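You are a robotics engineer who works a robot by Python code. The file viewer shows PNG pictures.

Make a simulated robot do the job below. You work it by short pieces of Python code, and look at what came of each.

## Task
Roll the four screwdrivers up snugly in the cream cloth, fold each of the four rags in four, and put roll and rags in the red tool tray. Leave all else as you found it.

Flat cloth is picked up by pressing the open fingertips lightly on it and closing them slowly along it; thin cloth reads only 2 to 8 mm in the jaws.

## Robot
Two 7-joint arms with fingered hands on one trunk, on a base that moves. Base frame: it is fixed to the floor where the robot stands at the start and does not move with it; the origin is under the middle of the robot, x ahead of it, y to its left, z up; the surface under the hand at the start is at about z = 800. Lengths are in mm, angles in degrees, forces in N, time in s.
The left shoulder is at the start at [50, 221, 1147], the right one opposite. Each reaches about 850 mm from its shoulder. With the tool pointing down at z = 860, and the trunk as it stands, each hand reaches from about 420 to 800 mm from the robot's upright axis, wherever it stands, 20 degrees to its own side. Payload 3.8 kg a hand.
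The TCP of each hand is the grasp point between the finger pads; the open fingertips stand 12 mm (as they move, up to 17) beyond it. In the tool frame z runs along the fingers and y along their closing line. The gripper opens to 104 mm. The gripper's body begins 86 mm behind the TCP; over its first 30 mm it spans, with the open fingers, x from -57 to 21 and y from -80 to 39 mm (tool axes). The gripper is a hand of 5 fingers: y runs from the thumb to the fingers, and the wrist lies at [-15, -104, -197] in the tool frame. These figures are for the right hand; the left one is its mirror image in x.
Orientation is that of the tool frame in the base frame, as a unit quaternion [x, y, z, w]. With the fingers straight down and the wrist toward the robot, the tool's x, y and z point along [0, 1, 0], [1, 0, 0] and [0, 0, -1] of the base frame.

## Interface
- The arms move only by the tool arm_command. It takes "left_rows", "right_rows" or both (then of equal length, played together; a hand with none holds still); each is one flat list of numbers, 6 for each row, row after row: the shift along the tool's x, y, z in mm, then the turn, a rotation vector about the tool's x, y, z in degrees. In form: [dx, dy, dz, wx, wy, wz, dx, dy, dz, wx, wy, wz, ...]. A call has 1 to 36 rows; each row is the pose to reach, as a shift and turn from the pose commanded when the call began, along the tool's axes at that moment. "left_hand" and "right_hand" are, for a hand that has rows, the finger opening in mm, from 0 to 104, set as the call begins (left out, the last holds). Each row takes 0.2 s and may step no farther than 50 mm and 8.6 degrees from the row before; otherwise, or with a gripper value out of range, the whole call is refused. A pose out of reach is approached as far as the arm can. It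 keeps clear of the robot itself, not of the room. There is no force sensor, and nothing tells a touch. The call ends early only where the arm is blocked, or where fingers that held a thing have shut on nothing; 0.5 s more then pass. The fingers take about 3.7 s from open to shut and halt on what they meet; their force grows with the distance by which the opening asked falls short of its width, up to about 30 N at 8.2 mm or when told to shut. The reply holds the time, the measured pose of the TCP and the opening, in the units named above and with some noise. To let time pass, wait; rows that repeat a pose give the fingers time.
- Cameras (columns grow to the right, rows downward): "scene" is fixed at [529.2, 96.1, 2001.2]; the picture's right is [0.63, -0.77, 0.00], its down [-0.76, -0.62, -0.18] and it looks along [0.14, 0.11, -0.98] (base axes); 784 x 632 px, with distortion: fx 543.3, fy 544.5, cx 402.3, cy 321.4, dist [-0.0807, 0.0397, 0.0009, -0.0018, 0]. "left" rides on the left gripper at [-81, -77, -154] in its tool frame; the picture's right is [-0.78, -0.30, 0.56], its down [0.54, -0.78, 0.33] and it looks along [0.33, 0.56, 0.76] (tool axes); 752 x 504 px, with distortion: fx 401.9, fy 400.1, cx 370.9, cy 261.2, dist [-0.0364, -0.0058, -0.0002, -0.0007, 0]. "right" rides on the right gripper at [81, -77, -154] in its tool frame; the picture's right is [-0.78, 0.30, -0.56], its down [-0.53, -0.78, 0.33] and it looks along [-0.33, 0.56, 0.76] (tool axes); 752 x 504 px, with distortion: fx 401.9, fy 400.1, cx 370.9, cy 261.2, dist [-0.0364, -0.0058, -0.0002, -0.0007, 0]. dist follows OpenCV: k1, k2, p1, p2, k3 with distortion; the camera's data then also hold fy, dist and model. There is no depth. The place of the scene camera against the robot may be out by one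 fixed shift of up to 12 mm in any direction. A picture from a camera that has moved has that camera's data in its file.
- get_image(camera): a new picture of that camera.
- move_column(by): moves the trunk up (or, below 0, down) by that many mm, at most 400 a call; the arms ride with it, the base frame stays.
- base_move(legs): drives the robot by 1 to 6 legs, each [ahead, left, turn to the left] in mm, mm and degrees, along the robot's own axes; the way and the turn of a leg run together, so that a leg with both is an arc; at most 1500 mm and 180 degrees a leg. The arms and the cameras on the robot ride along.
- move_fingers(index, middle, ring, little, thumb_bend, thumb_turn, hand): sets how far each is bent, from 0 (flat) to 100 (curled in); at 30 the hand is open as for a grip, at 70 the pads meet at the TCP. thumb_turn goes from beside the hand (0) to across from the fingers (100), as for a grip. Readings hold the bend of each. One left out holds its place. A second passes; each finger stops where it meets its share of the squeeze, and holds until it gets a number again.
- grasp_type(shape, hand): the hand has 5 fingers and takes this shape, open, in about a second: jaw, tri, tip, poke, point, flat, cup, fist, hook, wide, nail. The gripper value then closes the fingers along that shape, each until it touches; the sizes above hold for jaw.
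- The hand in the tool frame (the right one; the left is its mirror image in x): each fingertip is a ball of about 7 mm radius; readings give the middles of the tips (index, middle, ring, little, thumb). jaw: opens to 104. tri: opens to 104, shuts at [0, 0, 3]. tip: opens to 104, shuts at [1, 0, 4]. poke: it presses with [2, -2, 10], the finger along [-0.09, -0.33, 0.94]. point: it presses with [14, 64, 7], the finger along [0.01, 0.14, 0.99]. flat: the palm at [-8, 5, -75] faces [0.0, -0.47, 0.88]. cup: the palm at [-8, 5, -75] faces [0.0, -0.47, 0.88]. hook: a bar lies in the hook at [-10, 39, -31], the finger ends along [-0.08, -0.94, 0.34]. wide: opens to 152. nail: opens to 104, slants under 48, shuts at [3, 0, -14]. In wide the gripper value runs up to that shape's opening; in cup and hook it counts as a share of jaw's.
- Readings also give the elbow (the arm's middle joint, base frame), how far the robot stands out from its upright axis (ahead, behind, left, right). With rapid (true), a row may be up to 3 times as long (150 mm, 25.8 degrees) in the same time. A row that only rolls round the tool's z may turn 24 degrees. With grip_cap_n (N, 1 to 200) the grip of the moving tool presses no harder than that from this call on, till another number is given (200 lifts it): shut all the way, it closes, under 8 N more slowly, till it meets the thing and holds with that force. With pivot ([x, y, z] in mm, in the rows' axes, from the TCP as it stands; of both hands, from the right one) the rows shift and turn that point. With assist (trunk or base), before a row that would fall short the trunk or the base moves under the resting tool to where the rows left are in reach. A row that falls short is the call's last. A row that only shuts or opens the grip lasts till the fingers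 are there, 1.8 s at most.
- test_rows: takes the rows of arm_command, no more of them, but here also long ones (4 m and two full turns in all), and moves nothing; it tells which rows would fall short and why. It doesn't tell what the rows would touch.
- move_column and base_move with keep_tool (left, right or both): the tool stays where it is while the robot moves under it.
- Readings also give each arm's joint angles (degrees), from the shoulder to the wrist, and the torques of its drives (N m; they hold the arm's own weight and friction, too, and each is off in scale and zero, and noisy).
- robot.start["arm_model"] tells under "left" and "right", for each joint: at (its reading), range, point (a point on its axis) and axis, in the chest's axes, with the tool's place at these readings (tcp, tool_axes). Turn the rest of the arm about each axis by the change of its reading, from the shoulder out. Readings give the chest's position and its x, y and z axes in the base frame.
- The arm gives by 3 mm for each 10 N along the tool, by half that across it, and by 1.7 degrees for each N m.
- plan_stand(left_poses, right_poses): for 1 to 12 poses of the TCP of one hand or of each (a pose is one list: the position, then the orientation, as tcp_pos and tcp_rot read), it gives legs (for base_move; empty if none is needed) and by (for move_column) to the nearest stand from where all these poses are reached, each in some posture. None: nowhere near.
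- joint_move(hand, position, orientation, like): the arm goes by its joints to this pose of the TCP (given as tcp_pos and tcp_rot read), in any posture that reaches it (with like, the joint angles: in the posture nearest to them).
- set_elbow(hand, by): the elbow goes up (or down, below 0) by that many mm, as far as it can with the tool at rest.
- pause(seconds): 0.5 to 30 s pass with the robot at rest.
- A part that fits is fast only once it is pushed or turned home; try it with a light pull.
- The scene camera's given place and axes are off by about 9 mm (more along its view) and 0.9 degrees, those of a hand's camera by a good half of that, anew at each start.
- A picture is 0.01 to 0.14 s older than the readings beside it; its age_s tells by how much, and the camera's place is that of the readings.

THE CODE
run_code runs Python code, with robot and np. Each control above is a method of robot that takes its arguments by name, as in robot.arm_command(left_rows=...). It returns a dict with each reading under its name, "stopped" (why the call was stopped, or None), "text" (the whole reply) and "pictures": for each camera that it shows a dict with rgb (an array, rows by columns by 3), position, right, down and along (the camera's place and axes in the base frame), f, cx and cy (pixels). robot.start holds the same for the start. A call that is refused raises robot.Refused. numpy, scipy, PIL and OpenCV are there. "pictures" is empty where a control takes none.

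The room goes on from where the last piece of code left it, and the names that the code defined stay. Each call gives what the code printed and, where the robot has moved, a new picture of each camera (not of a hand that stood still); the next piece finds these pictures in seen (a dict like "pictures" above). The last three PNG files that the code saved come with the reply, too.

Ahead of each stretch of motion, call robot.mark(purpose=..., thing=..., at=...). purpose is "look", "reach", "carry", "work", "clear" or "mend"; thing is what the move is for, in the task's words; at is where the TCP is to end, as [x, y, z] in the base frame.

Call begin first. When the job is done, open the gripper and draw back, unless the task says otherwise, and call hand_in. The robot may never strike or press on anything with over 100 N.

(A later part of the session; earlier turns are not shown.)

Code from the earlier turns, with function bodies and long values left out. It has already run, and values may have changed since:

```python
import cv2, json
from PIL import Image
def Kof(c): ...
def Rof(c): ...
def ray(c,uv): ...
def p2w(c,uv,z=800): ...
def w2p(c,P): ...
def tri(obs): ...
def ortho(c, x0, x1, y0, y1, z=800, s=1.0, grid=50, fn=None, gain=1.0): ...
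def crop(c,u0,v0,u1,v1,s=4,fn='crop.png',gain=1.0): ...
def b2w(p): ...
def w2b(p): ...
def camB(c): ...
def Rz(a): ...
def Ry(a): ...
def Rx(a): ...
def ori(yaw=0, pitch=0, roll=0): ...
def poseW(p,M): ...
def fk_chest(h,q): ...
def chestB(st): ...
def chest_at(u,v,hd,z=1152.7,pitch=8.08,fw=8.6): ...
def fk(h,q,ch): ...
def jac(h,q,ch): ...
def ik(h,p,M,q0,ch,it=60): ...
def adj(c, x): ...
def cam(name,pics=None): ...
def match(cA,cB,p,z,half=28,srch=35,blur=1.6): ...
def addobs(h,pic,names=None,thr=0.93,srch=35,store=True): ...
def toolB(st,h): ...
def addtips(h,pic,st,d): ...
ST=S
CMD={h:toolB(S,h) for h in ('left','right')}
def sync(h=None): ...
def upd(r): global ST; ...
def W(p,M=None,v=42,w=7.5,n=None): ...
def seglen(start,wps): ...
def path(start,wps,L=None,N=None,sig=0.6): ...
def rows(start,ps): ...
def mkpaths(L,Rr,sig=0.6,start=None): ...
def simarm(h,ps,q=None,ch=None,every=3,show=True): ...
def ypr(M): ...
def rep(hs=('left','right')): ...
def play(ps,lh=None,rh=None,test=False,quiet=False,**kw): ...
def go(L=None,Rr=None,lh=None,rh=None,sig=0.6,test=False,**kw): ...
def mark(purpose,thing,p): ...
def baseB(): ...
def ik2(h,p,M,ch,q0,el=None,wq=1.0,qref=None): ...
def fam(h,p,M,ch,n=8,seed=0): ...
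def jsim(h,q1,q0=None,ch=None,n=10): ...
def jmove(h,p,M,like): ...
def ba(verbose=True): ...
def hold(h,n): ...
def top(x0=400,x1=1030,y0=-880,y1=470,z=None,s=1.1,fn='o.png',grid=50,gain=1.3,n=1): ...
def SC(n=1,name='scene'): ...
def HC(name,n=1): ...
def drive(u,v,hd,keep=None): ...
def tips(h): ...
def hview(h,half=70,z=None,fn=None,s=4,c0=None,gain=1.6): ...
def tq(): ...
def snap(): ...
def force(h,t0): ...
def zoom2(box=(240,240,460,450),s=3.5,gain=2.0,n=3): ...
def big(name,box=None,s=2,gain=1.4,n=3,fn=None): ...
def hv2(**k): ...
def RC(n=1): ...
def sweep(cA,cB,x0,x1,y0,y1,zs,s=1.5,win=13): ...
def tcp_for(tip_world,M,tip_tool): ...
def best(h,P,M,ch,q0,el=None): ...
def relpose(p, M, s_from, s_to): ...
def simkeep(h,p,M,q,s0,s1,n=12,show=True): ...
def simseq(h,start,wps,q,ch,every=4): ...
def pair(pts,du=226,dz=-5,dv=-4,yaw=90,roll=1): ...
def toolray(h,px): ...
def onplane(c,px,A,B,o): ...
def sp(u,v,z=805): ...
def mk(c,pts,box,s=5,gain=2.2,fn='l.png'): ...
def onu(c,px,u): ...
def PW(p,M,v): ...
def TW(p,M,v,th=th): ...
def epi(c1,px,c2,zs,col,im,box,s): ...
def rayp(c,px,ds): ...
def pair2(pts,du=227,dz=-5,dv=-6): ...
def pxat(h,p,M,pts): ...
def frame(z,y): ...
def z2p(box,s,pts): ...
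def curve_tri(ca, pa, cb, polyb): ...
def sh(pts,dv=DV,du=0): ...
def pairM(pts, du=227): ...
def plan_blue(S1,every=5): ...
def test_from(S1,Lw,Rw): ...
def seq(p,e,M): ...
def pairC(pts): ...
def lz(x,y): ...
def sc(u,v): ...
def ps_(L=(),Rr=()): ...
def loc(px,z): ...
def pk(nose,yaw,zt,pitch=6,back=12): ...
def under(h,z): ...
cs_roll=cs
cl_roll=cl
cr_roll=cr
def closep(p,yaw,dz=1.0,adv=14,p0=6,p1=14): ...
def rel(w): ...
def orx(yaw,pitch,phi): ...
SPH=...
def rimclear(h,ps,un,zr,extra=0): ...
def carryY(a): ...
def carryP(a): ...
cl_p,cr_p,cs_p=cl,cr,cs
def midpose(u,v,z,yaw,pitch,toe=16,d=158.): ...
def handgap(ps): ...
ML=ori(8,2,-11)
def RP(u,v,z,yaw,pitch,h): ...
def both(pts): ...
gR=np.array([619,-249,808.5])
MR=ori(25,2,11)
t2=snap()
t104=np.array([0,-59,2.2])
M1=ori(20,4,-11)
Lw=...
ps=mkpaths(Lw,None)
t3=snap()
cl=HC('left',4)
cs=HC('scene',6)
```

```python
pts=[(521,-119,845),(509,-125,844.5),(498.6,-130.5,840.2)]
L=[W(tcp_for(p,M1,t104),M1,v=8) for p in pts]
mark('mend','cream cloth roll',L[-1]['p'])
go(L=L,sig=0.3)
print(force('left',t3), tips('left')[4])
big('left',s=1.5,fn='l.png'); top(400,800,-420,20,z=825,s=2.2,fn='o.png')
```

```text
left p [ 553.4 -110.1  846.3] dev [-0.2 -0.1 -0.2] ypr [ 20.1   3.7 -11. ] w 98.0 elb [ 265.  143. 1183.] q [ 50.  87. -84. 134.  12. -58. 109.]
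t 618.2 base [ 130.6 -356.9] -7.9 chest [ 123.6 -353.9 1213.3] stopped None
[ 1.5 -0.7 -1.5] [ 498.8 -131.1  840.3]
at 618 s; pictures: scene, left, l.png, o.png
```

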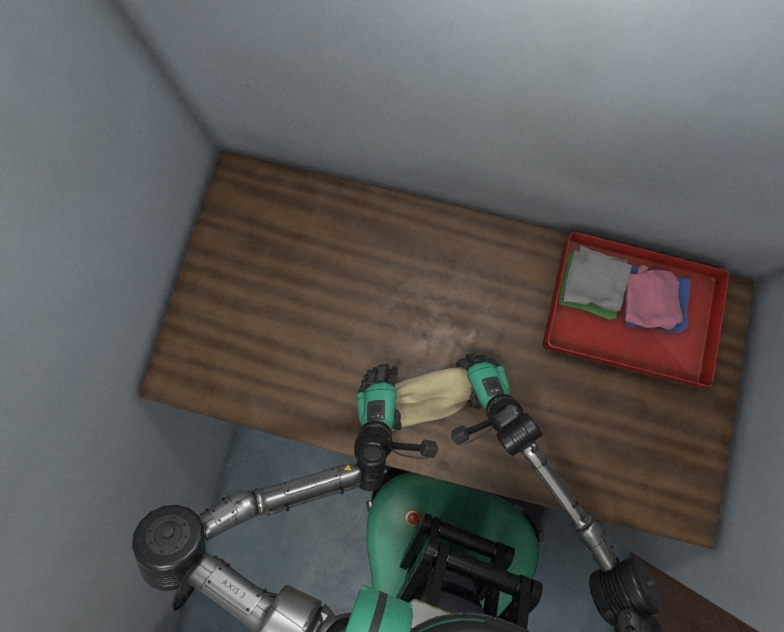

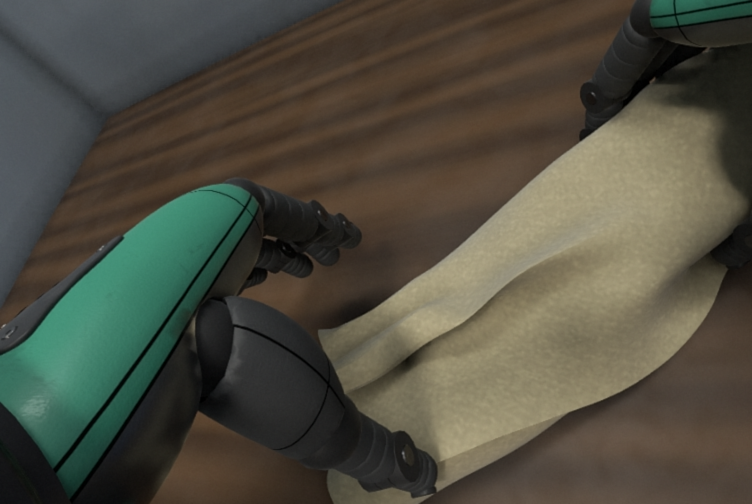

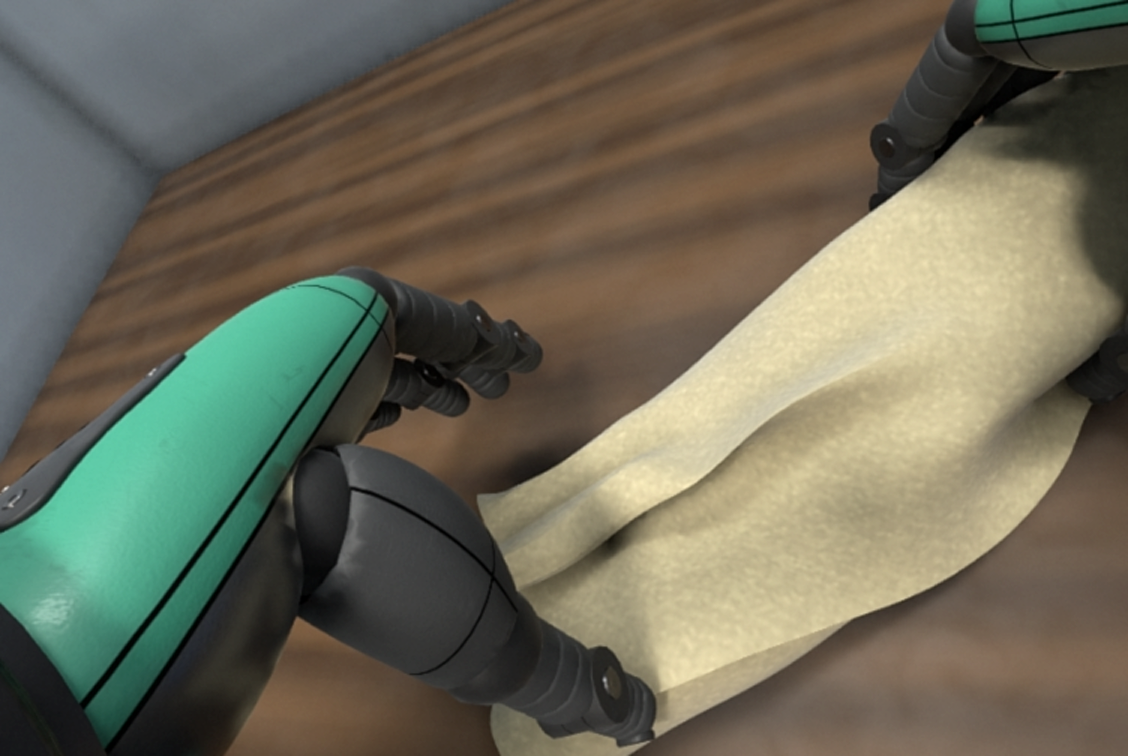

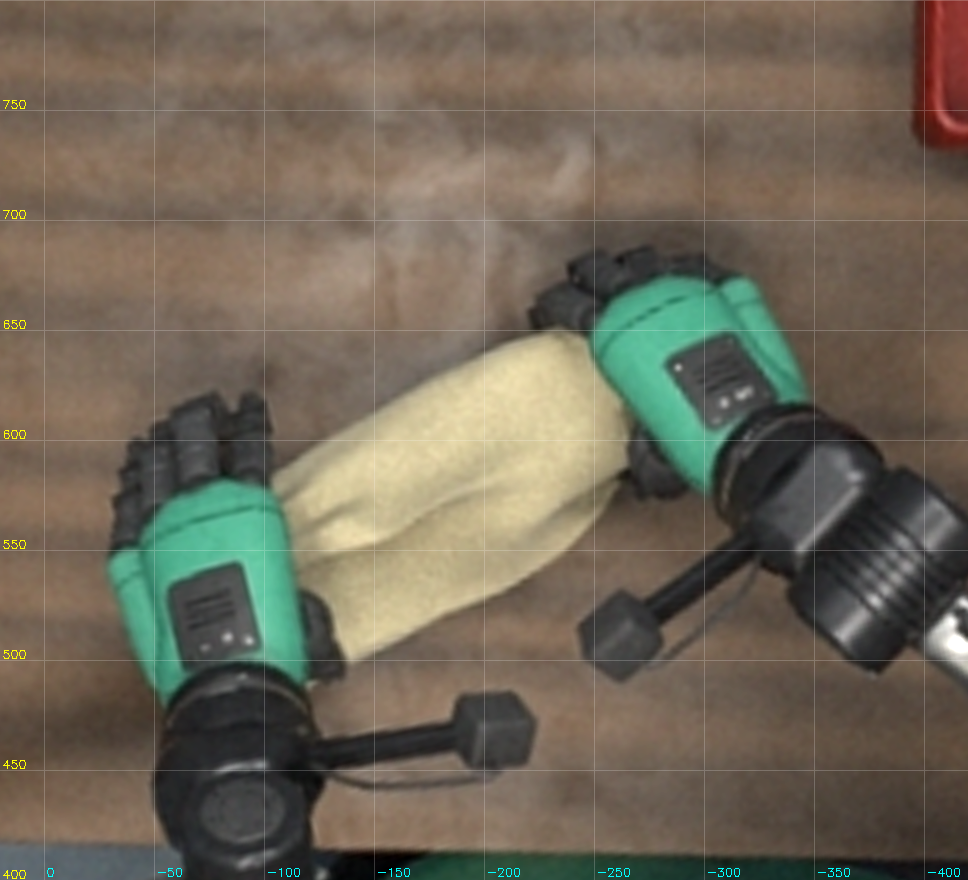

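```python
cA=HC('left',6)
pts=[(503,-129,848),(521,-119,848)]
L=[W(tcp_for(p,M1,t104),M1,v=12) for p in pts]
mark('mend','cream cloth roll',L[-1]['p'])
go(L=L,sig=0.4)
cB=HC('left',6)
from scipy import ndimage as ndi
def sweep(cA,cB,x0,x1,y0,y1,zs,s=2,win=25,hp=4):
    sc=[]
    for z in zs:
        a=ortho(cA,x0,x1,y0,y1,z=z,s=s,grid=0).astype(np.float32).mean(2); b=ortho(cB,x0,x1,y0,y1,z=z,s=s,grid=0).astype(np.float32).mean(2)
        a=a-ndi.gaussian_filter(a,hp); b=b-ndi.gaussian_filter(b,hp)
        f=lambda x: ndi.uniform_filter(x,win)
        sc.append(f(a*b)/np.sqrt(f(a*a)*f(b*b)+1e-6))
    sc=np.array(sc); return np.array(zs)[sc.argmax(0)],sc.max(0)
zs=np.arange(790,865,1.0)
Z,Q=sweep(cA,cB,470,680,-260,-80,zs)
for u in range(490,670,10):
    print(u,' '.join('%3d%s'%(Z[int((680-u)*2),int((-80-v)*2)],'*' if Q[int((680-u)*2),int((-80-v)*2)]>0.6 else ' ') for v in range(-100,-250,-10)))
```

```text
left p [576.  -98.3 854.5] dev [-0.1  0.2  0.2] ypr [ 20.    3.7 -11. ] w 98.0 elb [ 266.  142. 1185.] q [ 52.  88. -82. 131.  17. -55. 105.]
t 619.5 base [ 130.6 -356.9] -7.9 chest [ 123.5 -354.  1213.3] stopped None
490 794  799  809  858  798  816  803  816  852  843  836  849  821  792  839 
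500 790  824  812  864  806  828  794* 828* 864  796  790  798  790  864  839 
510 807  821  799  861  798  821  832  807  864  809  812  808  808  834  824 
520 790  819  821  829  831* 830* 826* 808  809* 813* 811* 807* 800  825  810 
530 827  828  834  829  830* 829* 828* 825* 821* 812* 810* 807* 805* 797  790 
540 820  832  835* 828* 828* 828* 828* 826* 824* 822* 819* 806* 804* 803* 837 
550 840* 840* 836* 840* 844* 848* 828* 828* 828* 827* 826* 825* 814* 802* 801*
560 838* 838* 843* 845* 844* 849* 851* 854* 831* 831* 832* 833* 832* 814* 802*
570 830* 830* 837* 840* 839* 840* 848  855* 855* 854* 836* 838* 838* 834* 808 
580 829* 827* 826* 832* 834* 835* 835* 861  851  853* 851* 848* 845* 842* 832 
590 821* 825* 824* 822* 826  832* 835* 835* 838* 842* 846* 848* 847* 845* 838 
600 808  816* 823* 819* 818* 821  830  837* 841* 842* 843* 844* 845* 845* 845*
610 800  808  810* 817* 818* 819* 821* 827  837  843* 844* 844* 845* 846* 849*
620 800  796  801  804* 813* 820* 822* 823* 826* 835  843* 846* 847* 849* 852*
630 796  799  801  801  800  810* 821* 825* 826* 831* 835* 841* 847* 850* 853*
640 800  796  802  793  803  809  807  818* 828* 834* 838* 840* 843* 846* 850*
650 798  795  795  801  803  809  804  805  814  824* 833* 863* 844* 847* 848*
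660 809  790  801  799  799  799  800  843  860  837  834  834* 858* 858* 849*
at 619 s; pictures: scene, left
```

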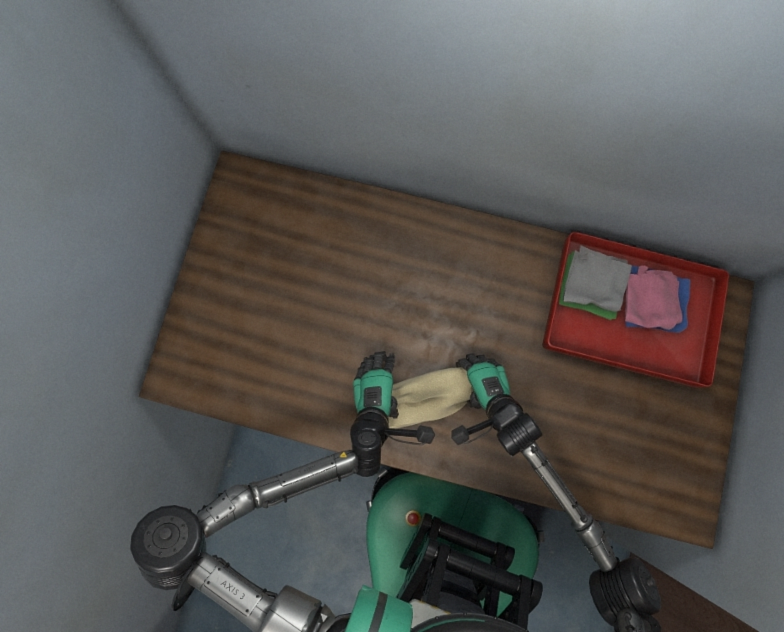

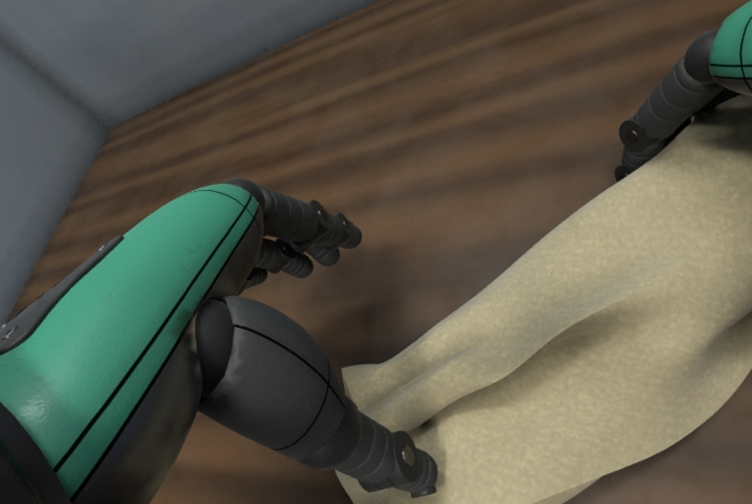

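```python
def hmap(Z,Q,x0,x1,y0,y1,s=2,lo=800,hi=860,fn='h.png',q=0.5,k=2):
    t=np.clip((Z-lo)/(hi-lo),0,1); im=cv2.applyColorMap((t*255).astype(np.uint8),cv2.COLORMAP_TURBO)[...,::-1].copy(); im[Q<q]=40
    im=cv2.resize(im,None,fx=k,fy=k,interpolation=cv2.INTER_NEAREST); S=s*k
    for x in range(int(np.ceil(x0/20))*20,int(x1),20): r=int((x1-x)*S); cv2.line(im,(0,r),(im.shape[1],r),(120,120,120),1); cv2.putText(im,str(x),(2,r-2),0,0.4,(255,255,255),1)
    for y in range(int(np.ceil(y0/20))*20,int(y1),20): c=int((y1-y)*S); cv2.line(im,(c,0),(c,im.shape[0]),(120,120,120),1); cv2.putText(im,str(y),(c+2,im.shape[0]-4),0,0.4,(255,255,255),1)
    Image.fromarray(im).save(fn)
Z,Q=sweep(cA,cB,470,690,-290,-50,zs,win=17)
hmap(Z,Q,470,690,-290,-50)
n=np.array([0.883,0.469]); a=np.array([-0.469,0.883]); C0=np.array([560,-165.])
for s in range(70,-100,-15):
    out=[]
    for t in range(-65,66,5):
        p=C0+a*s+n*t; i,j=int((690-p[0])*2),int((-50-p[1])*2)
        out.append('%2d'%(Z[i,j]-801) if 0<=i<Z.shape[0] and 0<=j<Z.shape[1] and Q[i,j]>0.6 else ' .')
    print('%4d'%s,' '.join(out))
```

```text
70  .  .  .  .  .  .  .  .  .  .  .  .  .  .  . 16  .  . 40 41  .  .  . 12 26 13  5
  55  .  .  .  .  .  .  .  . 60  .  .  .  . 30 34 40 41 38 37 40 33 31 31 27 19 10  .
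  40  .  .  .  .  .  .  .  4 30 29 29 28 28 27 37 36 46  . 38 35 31 26 26 26 19 11  .
  25  .  . 40  3  .  . 24 28 28 28 27 27 26 44 43 46 44 41 38 35 33 26 23 23 21 13  .
  10  .  . 47  .  6  . 22 24 25 26 26 27 49 48 48 42 37 35 34 33 33  . 18 17 17 13  5
  -5  .  .  .  7 12 13 19 21 23 25 26 28 28 53 53  .  . 34 33 34 32  . 20 17 17 15  7
 -20  .  .  1  8  8 12 17 21 24 26 29 30 32 53 53  .  . 33 34 37 35 31 23 20 20 19 11
 -35  .  3  5  4  4  7 15 24 26 31 33 34 37 51 50  . 40 40 40 40 38 35 27 23 23 23 15
 -50  .  . 53  1  2  2 11 23 31 34 38 39 46 48 47 44 42 42 42 43 42 39 31 27 36 27 19
 -65  .  .  . 28  0  1  6 10 30 36 40 43 45 46 45 44 43 43 44 44 45 43 35 35 36 31 23
 -80  .  .  .  .  1  .  .  .  .  .  . 40 43 44 44 44 44 45 45 47 46 44 40 40 39 33 25
 -95  .  .  .  .  .  .  .  . 10  .  .  .  .  . 45 50 51 51 51 51 50 45 45 45 57 51 59
at 619 s; pictures: h.png
```

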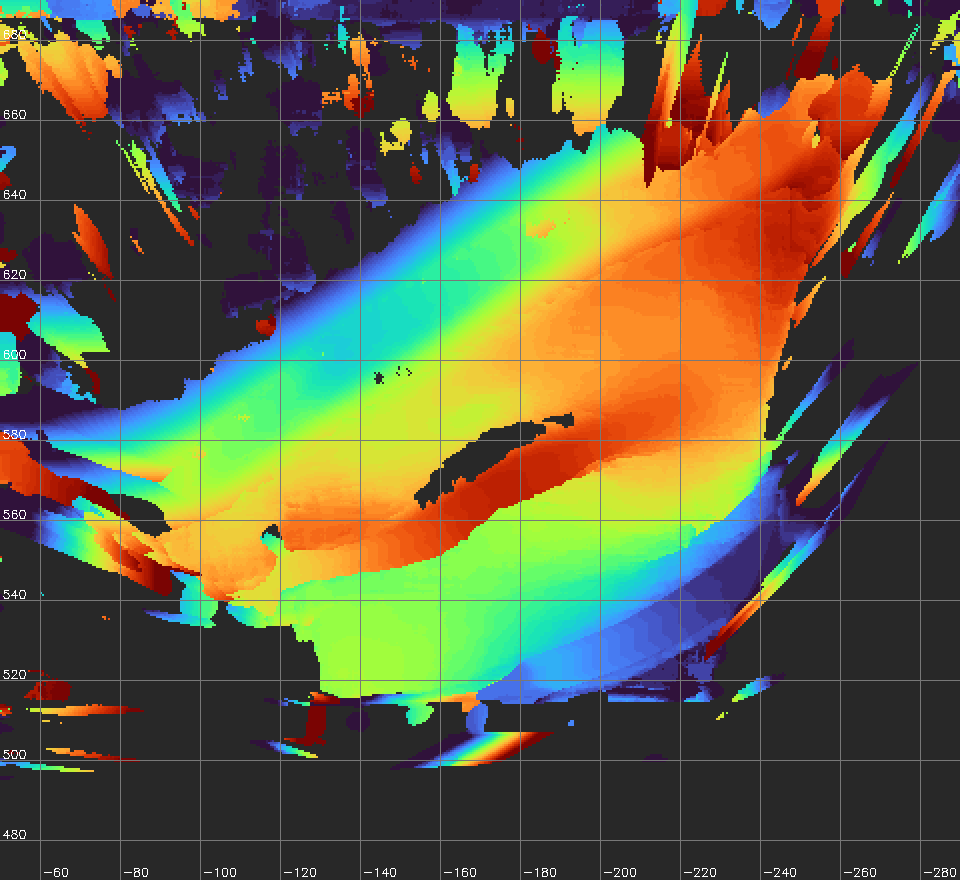

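```python
t3=snap()
pts=[(527,-120,840),(526,-120.5,834.5),(515,-125.5,835),(507,-129,835.2)]
L=[W(tcp_for(p,M1,t104),M1,v=6) for p in pts]
mark('mend','cream cloth roll',L[-1]['p'])
go(L=L,sig=0.3)
print(force('left',t3), tips('left')[4])
big('left',s=1.5,fn='l.png'); top(400,800,-420,20,z=825,s=2.2,fn='o.png')
```

```text
left p [ 562.9 -108.2  842.7] dev [0.9 0.4 1.2] ypr [ 20.1   3.8 -11.1] w 97.0 elb [ 269.  141. 1179.] q [ 49.  86. -83. 132.  12. -57. 108.]
t 621.4 base [ 130.6 -356.9] -7.9 chest [ 123.4 -353.9 1213.4] stopped None
[0.8 0.1 3.5] [ 507.6 -130.   837.2]
at 622 s; pictures: scene, right, left, l.png, o.png
```

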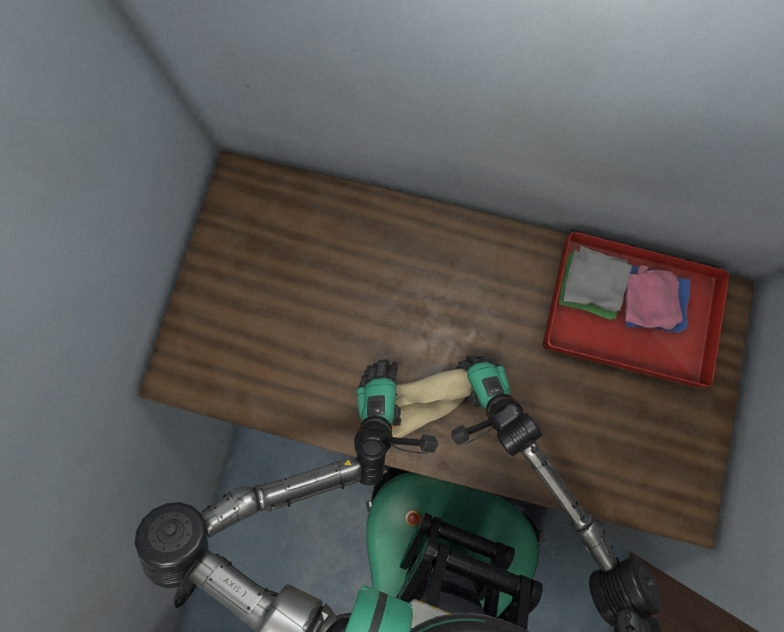

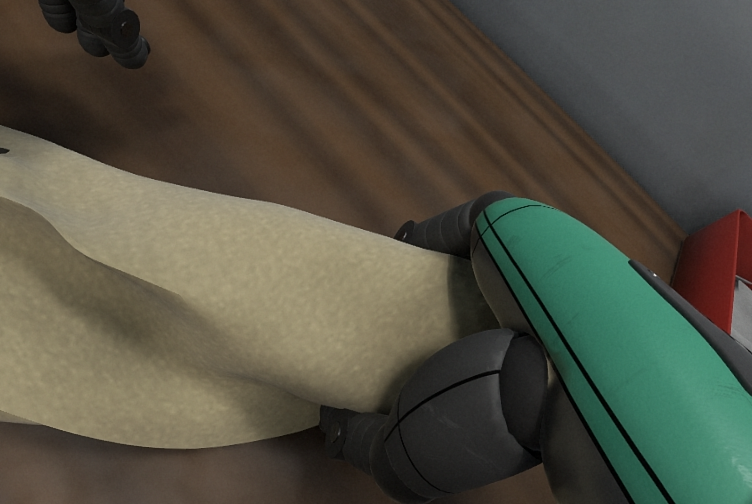

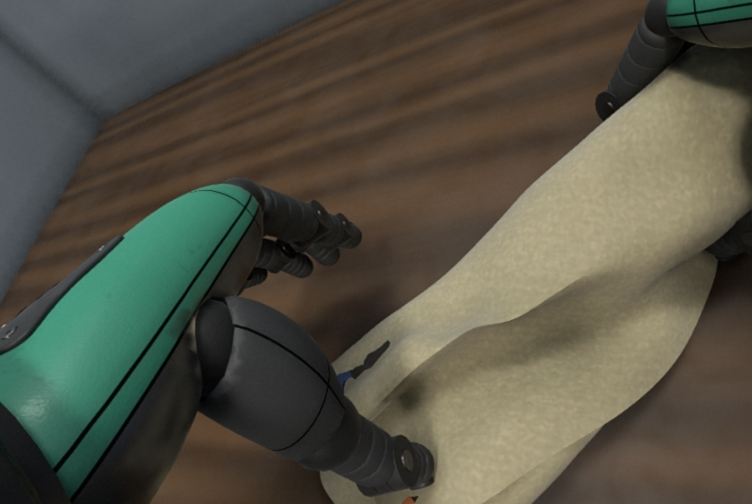

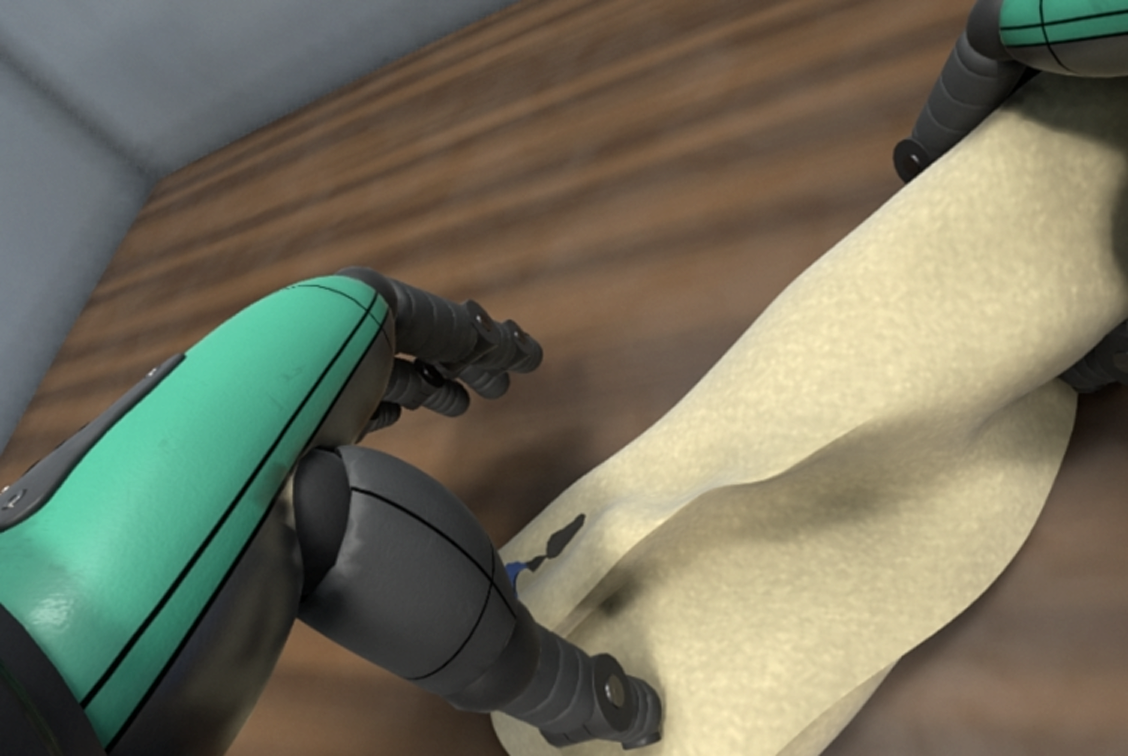

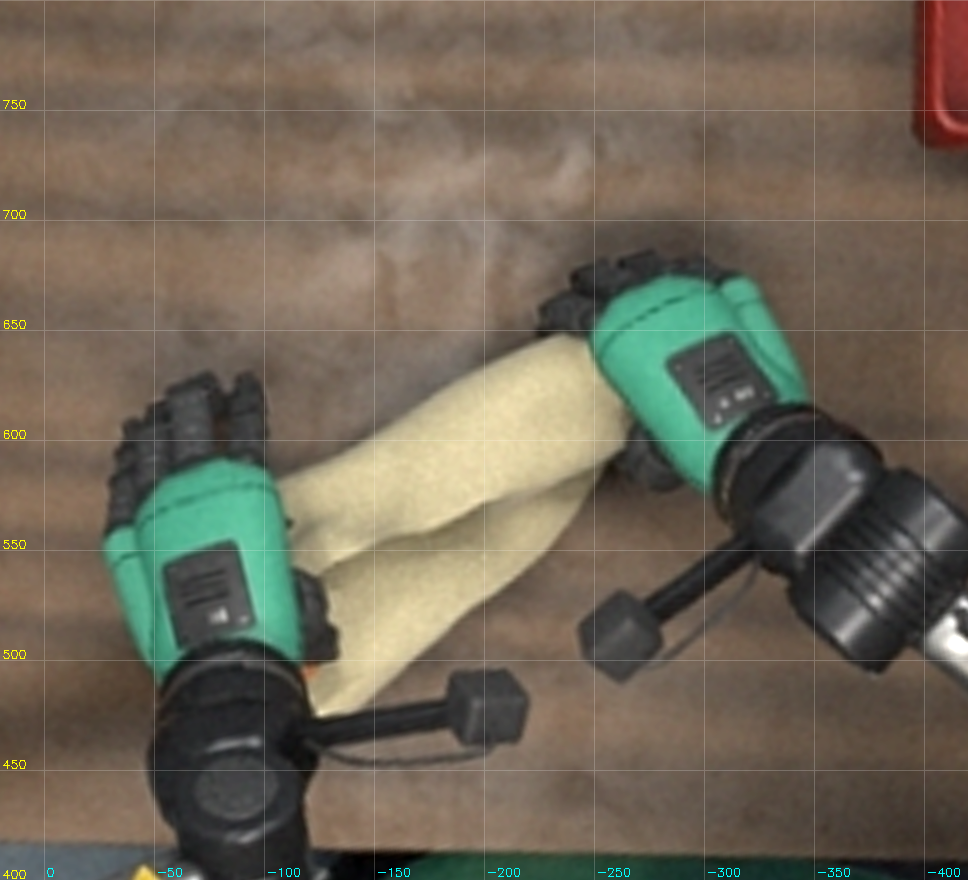

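```python
rep()
print(tips('right'), tips('left'))
print(force('right',t3))
big('left',box=(280,280,560,504),s=4,fn='l.png',n=6); big('right',s=1.5,fn='r.png',n=6); top(440,700,-330,-30,z=830,s=3.5,fn='o.png',n=6)
```

```text
left p [ 562.9 -108.2  842.7] dev [0.9 0.4 1.2] ypr [ 20.1   3.8 -11.1] w 97.0 elb [ 269.  141. 1179.] q [ 49.  86. -83. 132.  12. -57. 108.]
right p [ 618.8 -248.9  809.2] dev [-0.2  0.1 -0.1] ypr [24.8  1.9 10.9] w 36.8 elb [ 317. -585.  983.] q [ 41.   1. -60.  79.  22. -58.  31.]
t 621.4 base [ 130.6 -356.9] -7.9 chest [ 123.4 -353.9 1213.4] stopped None
[[ 637.2 -232.   809.2]
 [ 643.6 -248.7  805.6]
 [ 652.1 -264.9  805.6]
 [ 660.2 -277.5  815. ]
 [ 598.3 -259.3  806.2]] [[ 619.5  -94.   845.6]
 [ 615.2  -78.3  840.9]
 [ 610.5  -62.3  840.5]
 [ 600.8  -45.6  856.4]
 [ 507.6 -130.   837.2]]
[ 1.1  1.8 -0.1]
at 626 s; pictures: l.png, r.png, o.png
```

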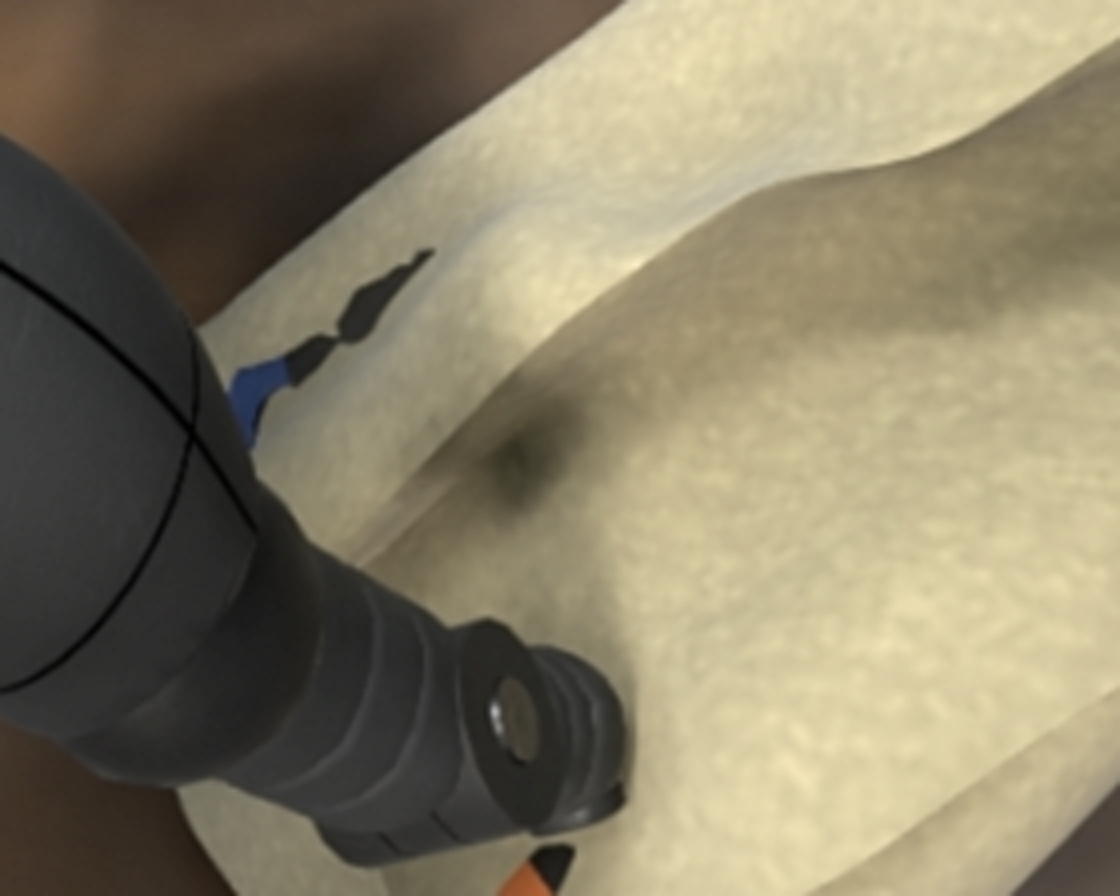

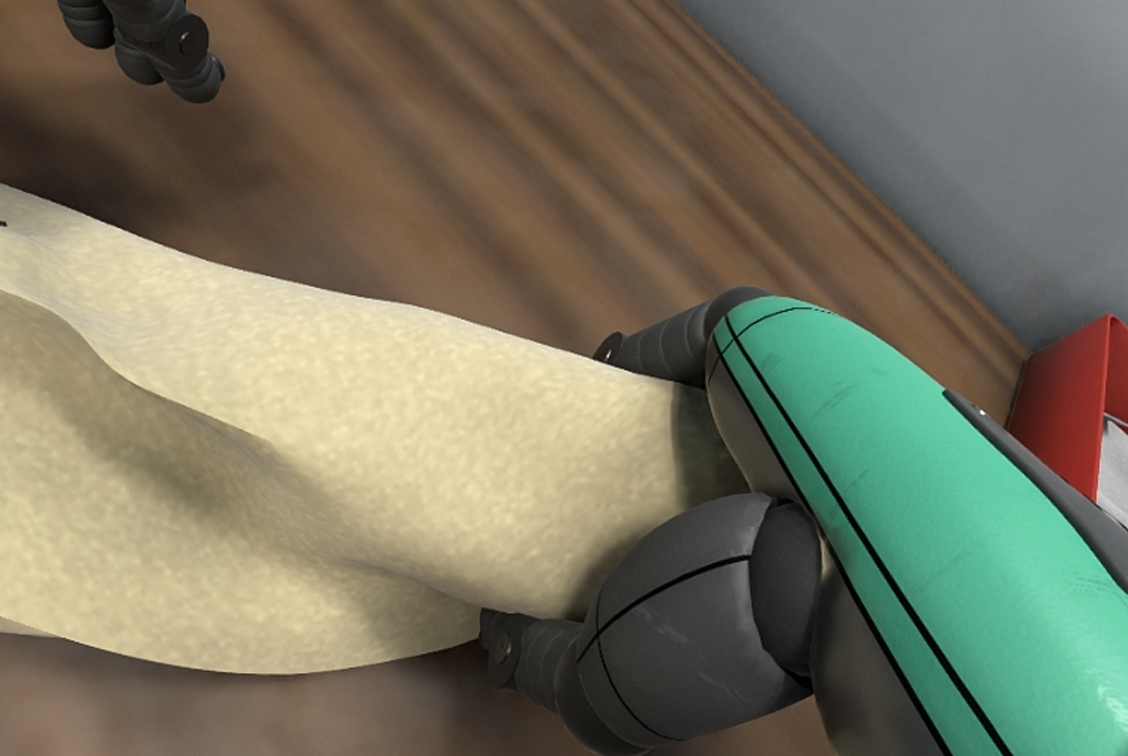

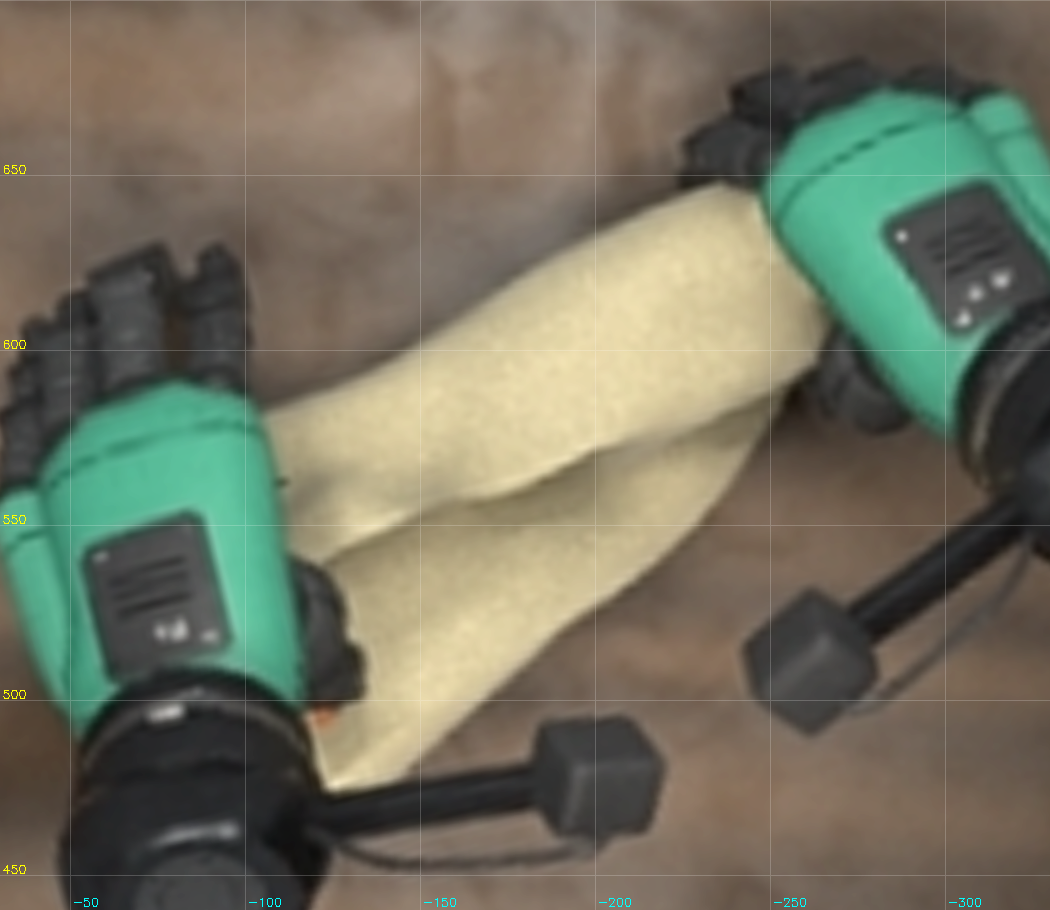

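```python
c=cam('scene',robot.start['pictures'])
ortho(c,400,1030,-500,470,z=803,s=1.2,fn='o.png',gain=1.4)
import os,glob
print(sorted(glob.glob('*.png')))
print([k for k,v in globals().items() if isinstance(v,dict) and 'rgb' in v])
```

```text
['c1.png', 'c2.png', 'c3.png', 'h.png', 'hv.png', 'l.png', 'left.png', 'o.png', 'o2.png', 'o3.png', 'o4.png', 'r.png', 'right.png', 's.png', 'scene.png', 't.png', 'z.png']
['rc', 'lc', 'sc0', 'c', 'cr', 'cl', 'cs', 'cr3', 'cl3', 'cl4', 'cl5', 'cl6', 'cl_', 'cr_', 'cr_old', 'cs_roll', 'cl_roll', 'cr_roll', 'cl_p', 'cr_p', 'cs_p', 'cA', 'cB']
at 626 s; pictures: o.png
```

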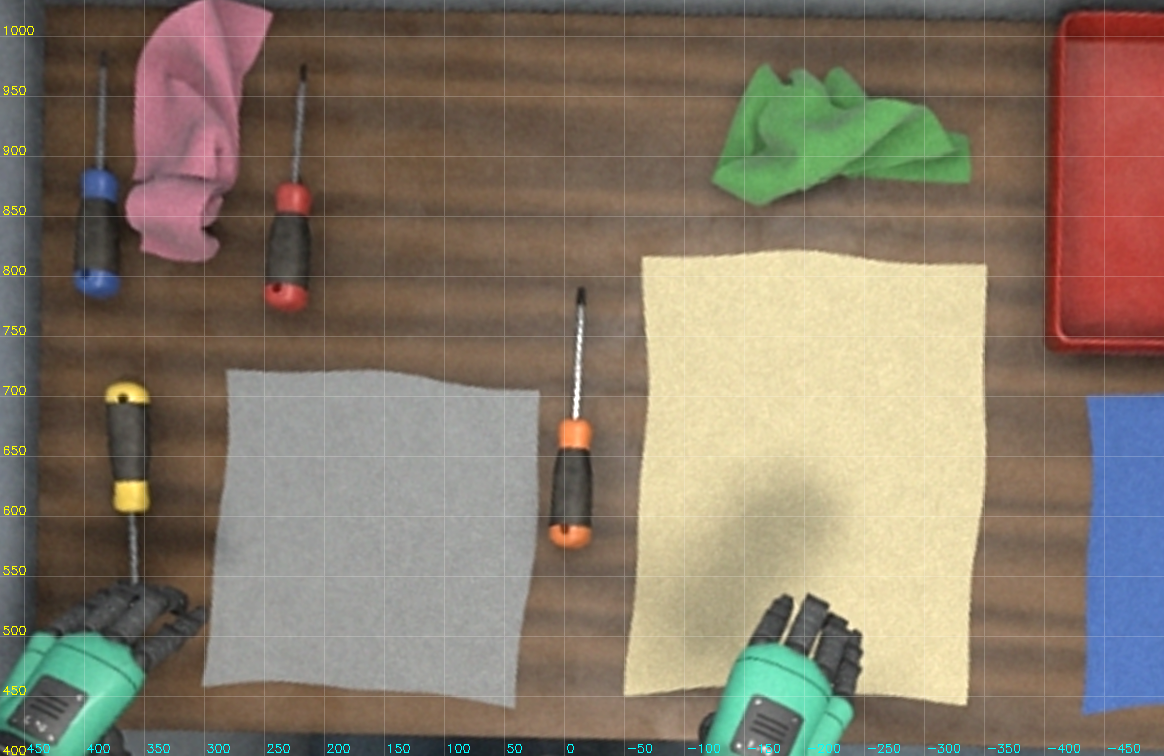

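```python
def g(c,k=1.5): return np.clip(c['rgb']*k,0,255).astype(np.uint8)
Image.fromarray(np.vstack([np.hstack([g(cl_roll),g(cr_roll)]),np.hstack([g(cl_p),g(cr_p)])])).save('t.png')
a=ortho(cs_roll,420,860,-420,20,z=820,s=1.6,gain=1.3); b=ortho(cs_p,420,860,-420,20,z=820,s=1.6,gain=1.3)
Image.fromarray(np.hstack([a,b])).save('o.png')
```

```text
at 626 s; pictures: t.png, o.png
```

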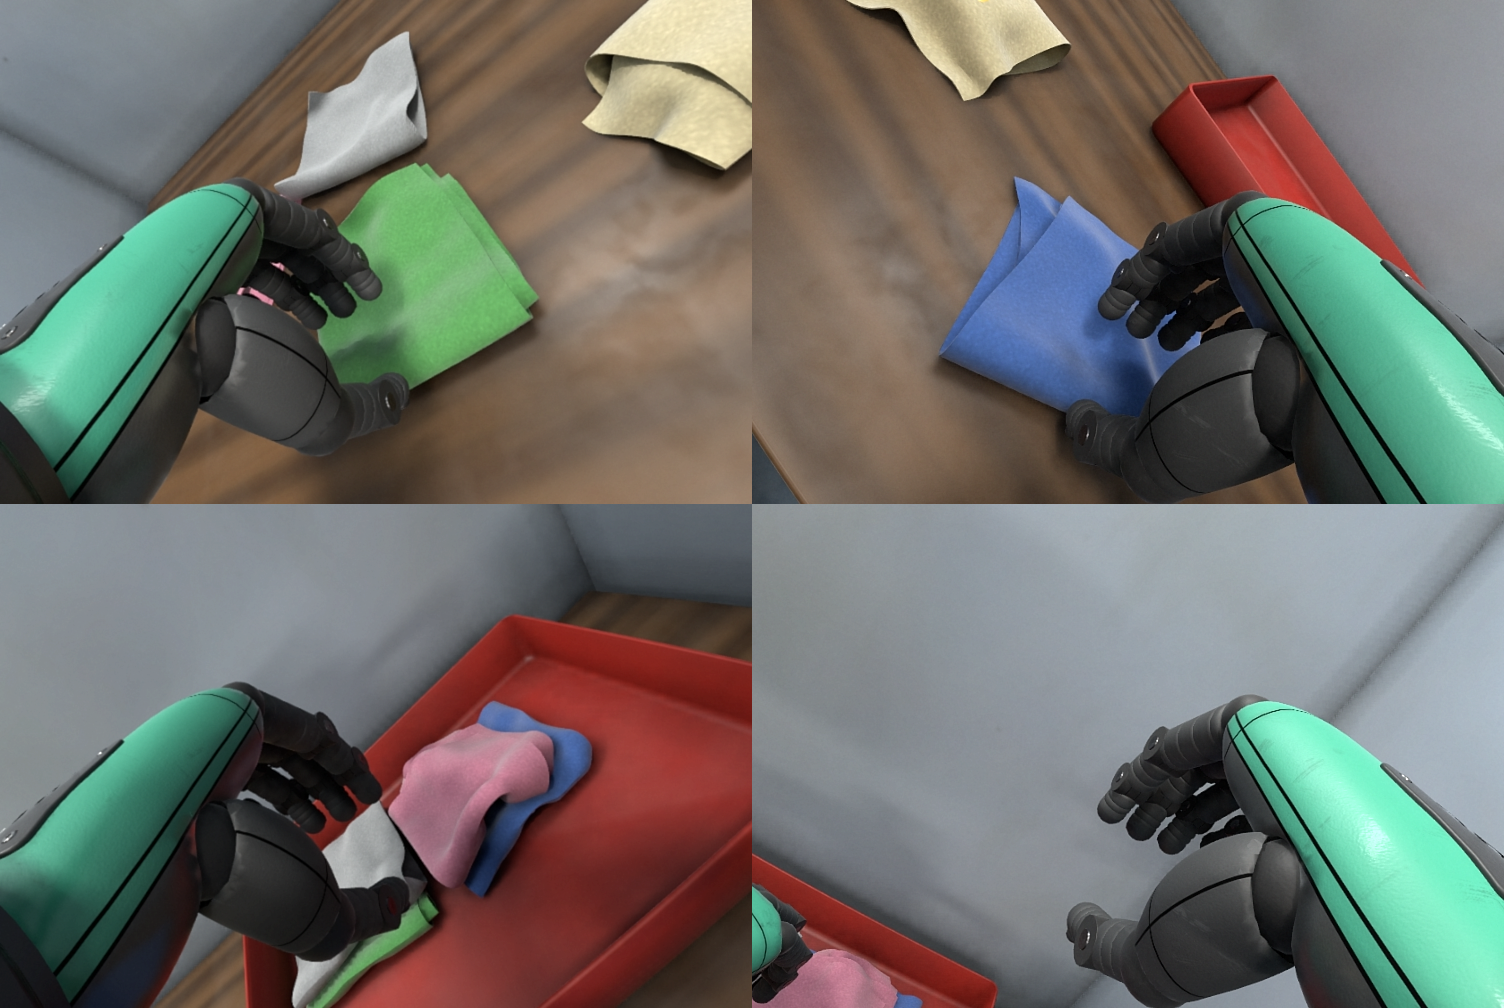

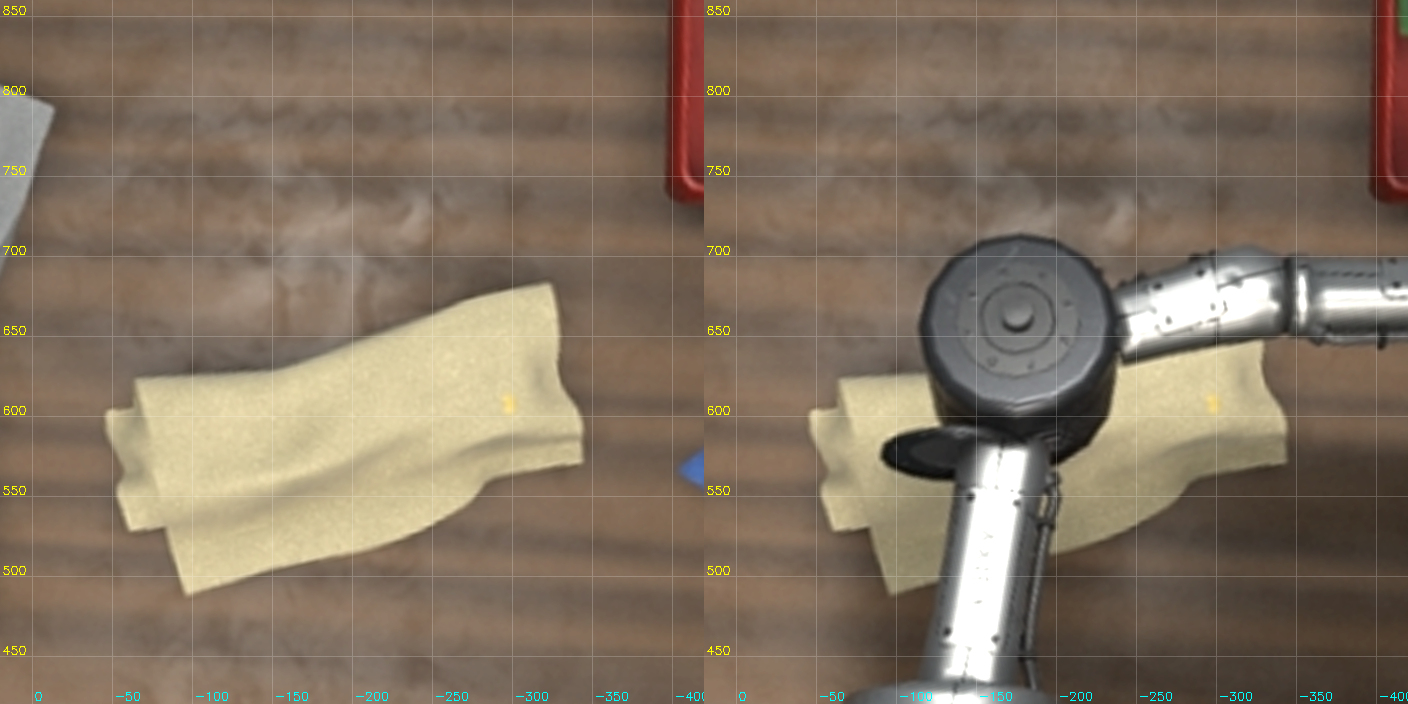

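```python
cC=HC('left',6)
for nm,px in (('orange cap',(413,496)),('blue cap',(351,373)),('blue dark end',(387,343))):
    print(nm,[p2w(cC,np.array([px],float),z)[0].round(1) for z in (830,835,840)])
print('hem',[p2w(cC,np.array([px],float),z)[0].round(1) for px,z in (((500,495),825),((550,458),818),((600,428),808),((680,350),803))])
print(handgap({'left':[CMD['left']]}))
for yaw in (20,24,28):
    for sh in (0,10,20):
        M=ori(yaw,2,-11); p=np.array([545,-117,812.])+sh*np.array([.469,-.883,0])
        print(yaw,sh,handgap({'left':[(p,M)]}))
print(SPH)
print(ST['left_fingertips'],ST['right_fingertips'])
```

```text
orange cap [array([ 497.4, -123. ,  830. ]), array([ 497.4, -124.7,  835. ]), array([ 497.4, -126.5,  840. ])]
blue cap [array([548.6, -92.1, 830. ]), array([547.2, -94.7, 835. ]), array([545.7, -97.4, 840. ])]
blue dark end [array([ 561.7, -110.6,  830. ]), array([ 559.9, -112.7,  835. ]), array([ 558. , -114.8,  840. ])]
hem [array([ 498.6, -155.7,  825. ]), array([ 511.7, -175. ,  818. ]), array([ 523.3, -195.4,  808. ]), array([ 553.2, -232.8,  803. ])]
[23.]
20 0 [18.]
20 10 [8.]
20 20 [-1.]
24 0 [11.]
24 10 [1.]
24 20 [-9.]
28 0 [4.]
28 10 [-6.]
28 20 [-16.]
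[((0, -26, -35), 12), ((0, -40, -68), 22), ((-18, -48, -105), 34), ((-18, -70, -145), 38), ((-15, -104, -197), 48), ((81, -87, -168), 24), ((40, -90, -170), 9), ((-45, -10, -80), 16)]
[[-5.9, 58.1, 2.2], [11.0, 59.1, 3.7], [27.4, 60.2, 1.0], [42.9, 57.9, -18.5], [-1.1, -59.7, 1.8]] [[7.3, 23.7, 2.2], [-10.9, 22.4, 2.3], [-28.8, 23.3, -1.1], [-41.6, 25.7, -13.1], [-1.2, -23.1, 2.0]]
at 628 s; pictures: none, as the robot has not moved
```

```python
for j in robot.start['arm_model']['left']['joints'] if 'joints' in robot.start['arm_model']['left'] else []: print(j['range'],end=' ')
M2=ori(21,-1,-11)
L=[W(tcp_for((499,-134.5,835.4),ori(20.5,1.5,-11),t104),ori(20.5,1.5,-11),v=6),W(tcp_for((491.5,-139.5,834.6),M2,t104),M2,v=6)]
ps=mkpaths(L,None,0.3); simarm('left',ps['left']); play(ps,test=True); print(handgap(ps))
```

```text
left 0 [ 558.1 -111.   840.3] q [ 49.  86. -83. 132.  14. -57. 108.] err 0.1 0.0 elb [ 270.  141. 1178.] wr [ 433. -101. 1026.]
left 3 [ 546.5 -118.   835.7] q [ 50.  86. -83. 133.  18. -58. 107.] err 0.1 0.0 elb [ 272.  140. 1176.] wr [ 433. -105. 1028.]
4 rows: every row is in reach
left fingertips at the last pose, as now bent (base frame): [[590.0, 164.0, 833.0], [578.0, 176.0, 829.0], [566.0, 188.0, 829.0], [551.0, 199.0, 845.0], [507.0, 86.0, 836.0]]
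[23. 22. 21. 20.]
at 630 s; pictures: scene
```

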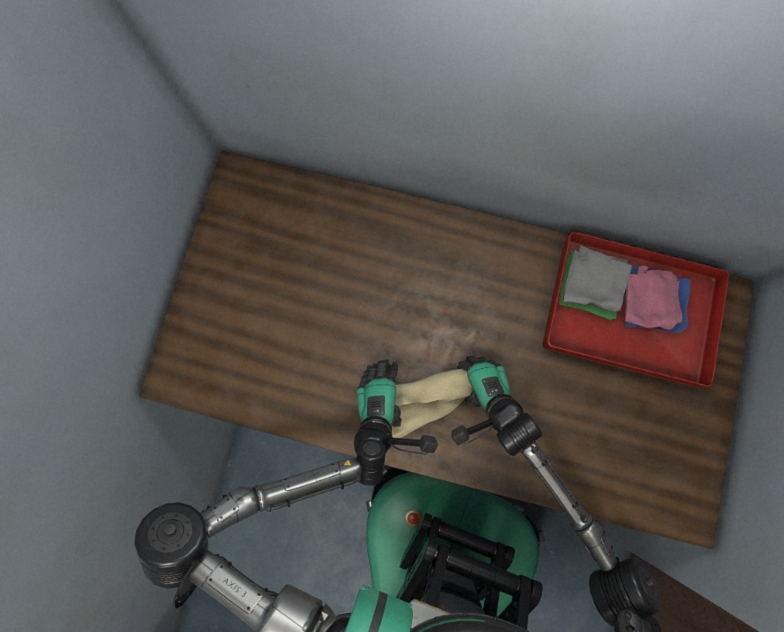

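```python
mark('mend','cream cloth roll',L[-1]['p'])
play(ps)
print(force('left',t3), tips('left')[4], ST['right_opening'] if 'right_opening' in ST else None)
rep(('right',))
cD=HC('left',6)
big('left',box=(260,200,752,504),s=2.4,fn='l.png',n=4); top(440,700,-330,-30,z=830,s=3.5,fn='o.png',n=4)
```

```text
left p [ 546.5 -117.   838.9] dev [0.  0.9 3.2] ypr [ 20.7  -1.4 -11.1] w 93.2 elb [ 270.  140. 1179.] q [ 50.  86. -82. 133.  20. -57. 106.]
t 631.2 base [ 130.6 -356.8] -7.9 chest [ 123.1 -353.9 1213.4] stopped None
[0.5 2.7 9.4] [ 496.7 -138.3  838.5] None
right p [ 618.5 -248.9  809.5] dev [-0.5  0.1  0.2] ypr [25.   1.9 10.9] w 34.5 elb [ 318. -585.  983.] q [ 41.   1. -60.  79.  23. -58.  31.]
t 631.2 base [ 130.6 -356.8] -7.9 chest [ 123.1 -353.9 1213.4] stopped None
at 632 s; pictures: scene, left, l.png, o.png
```

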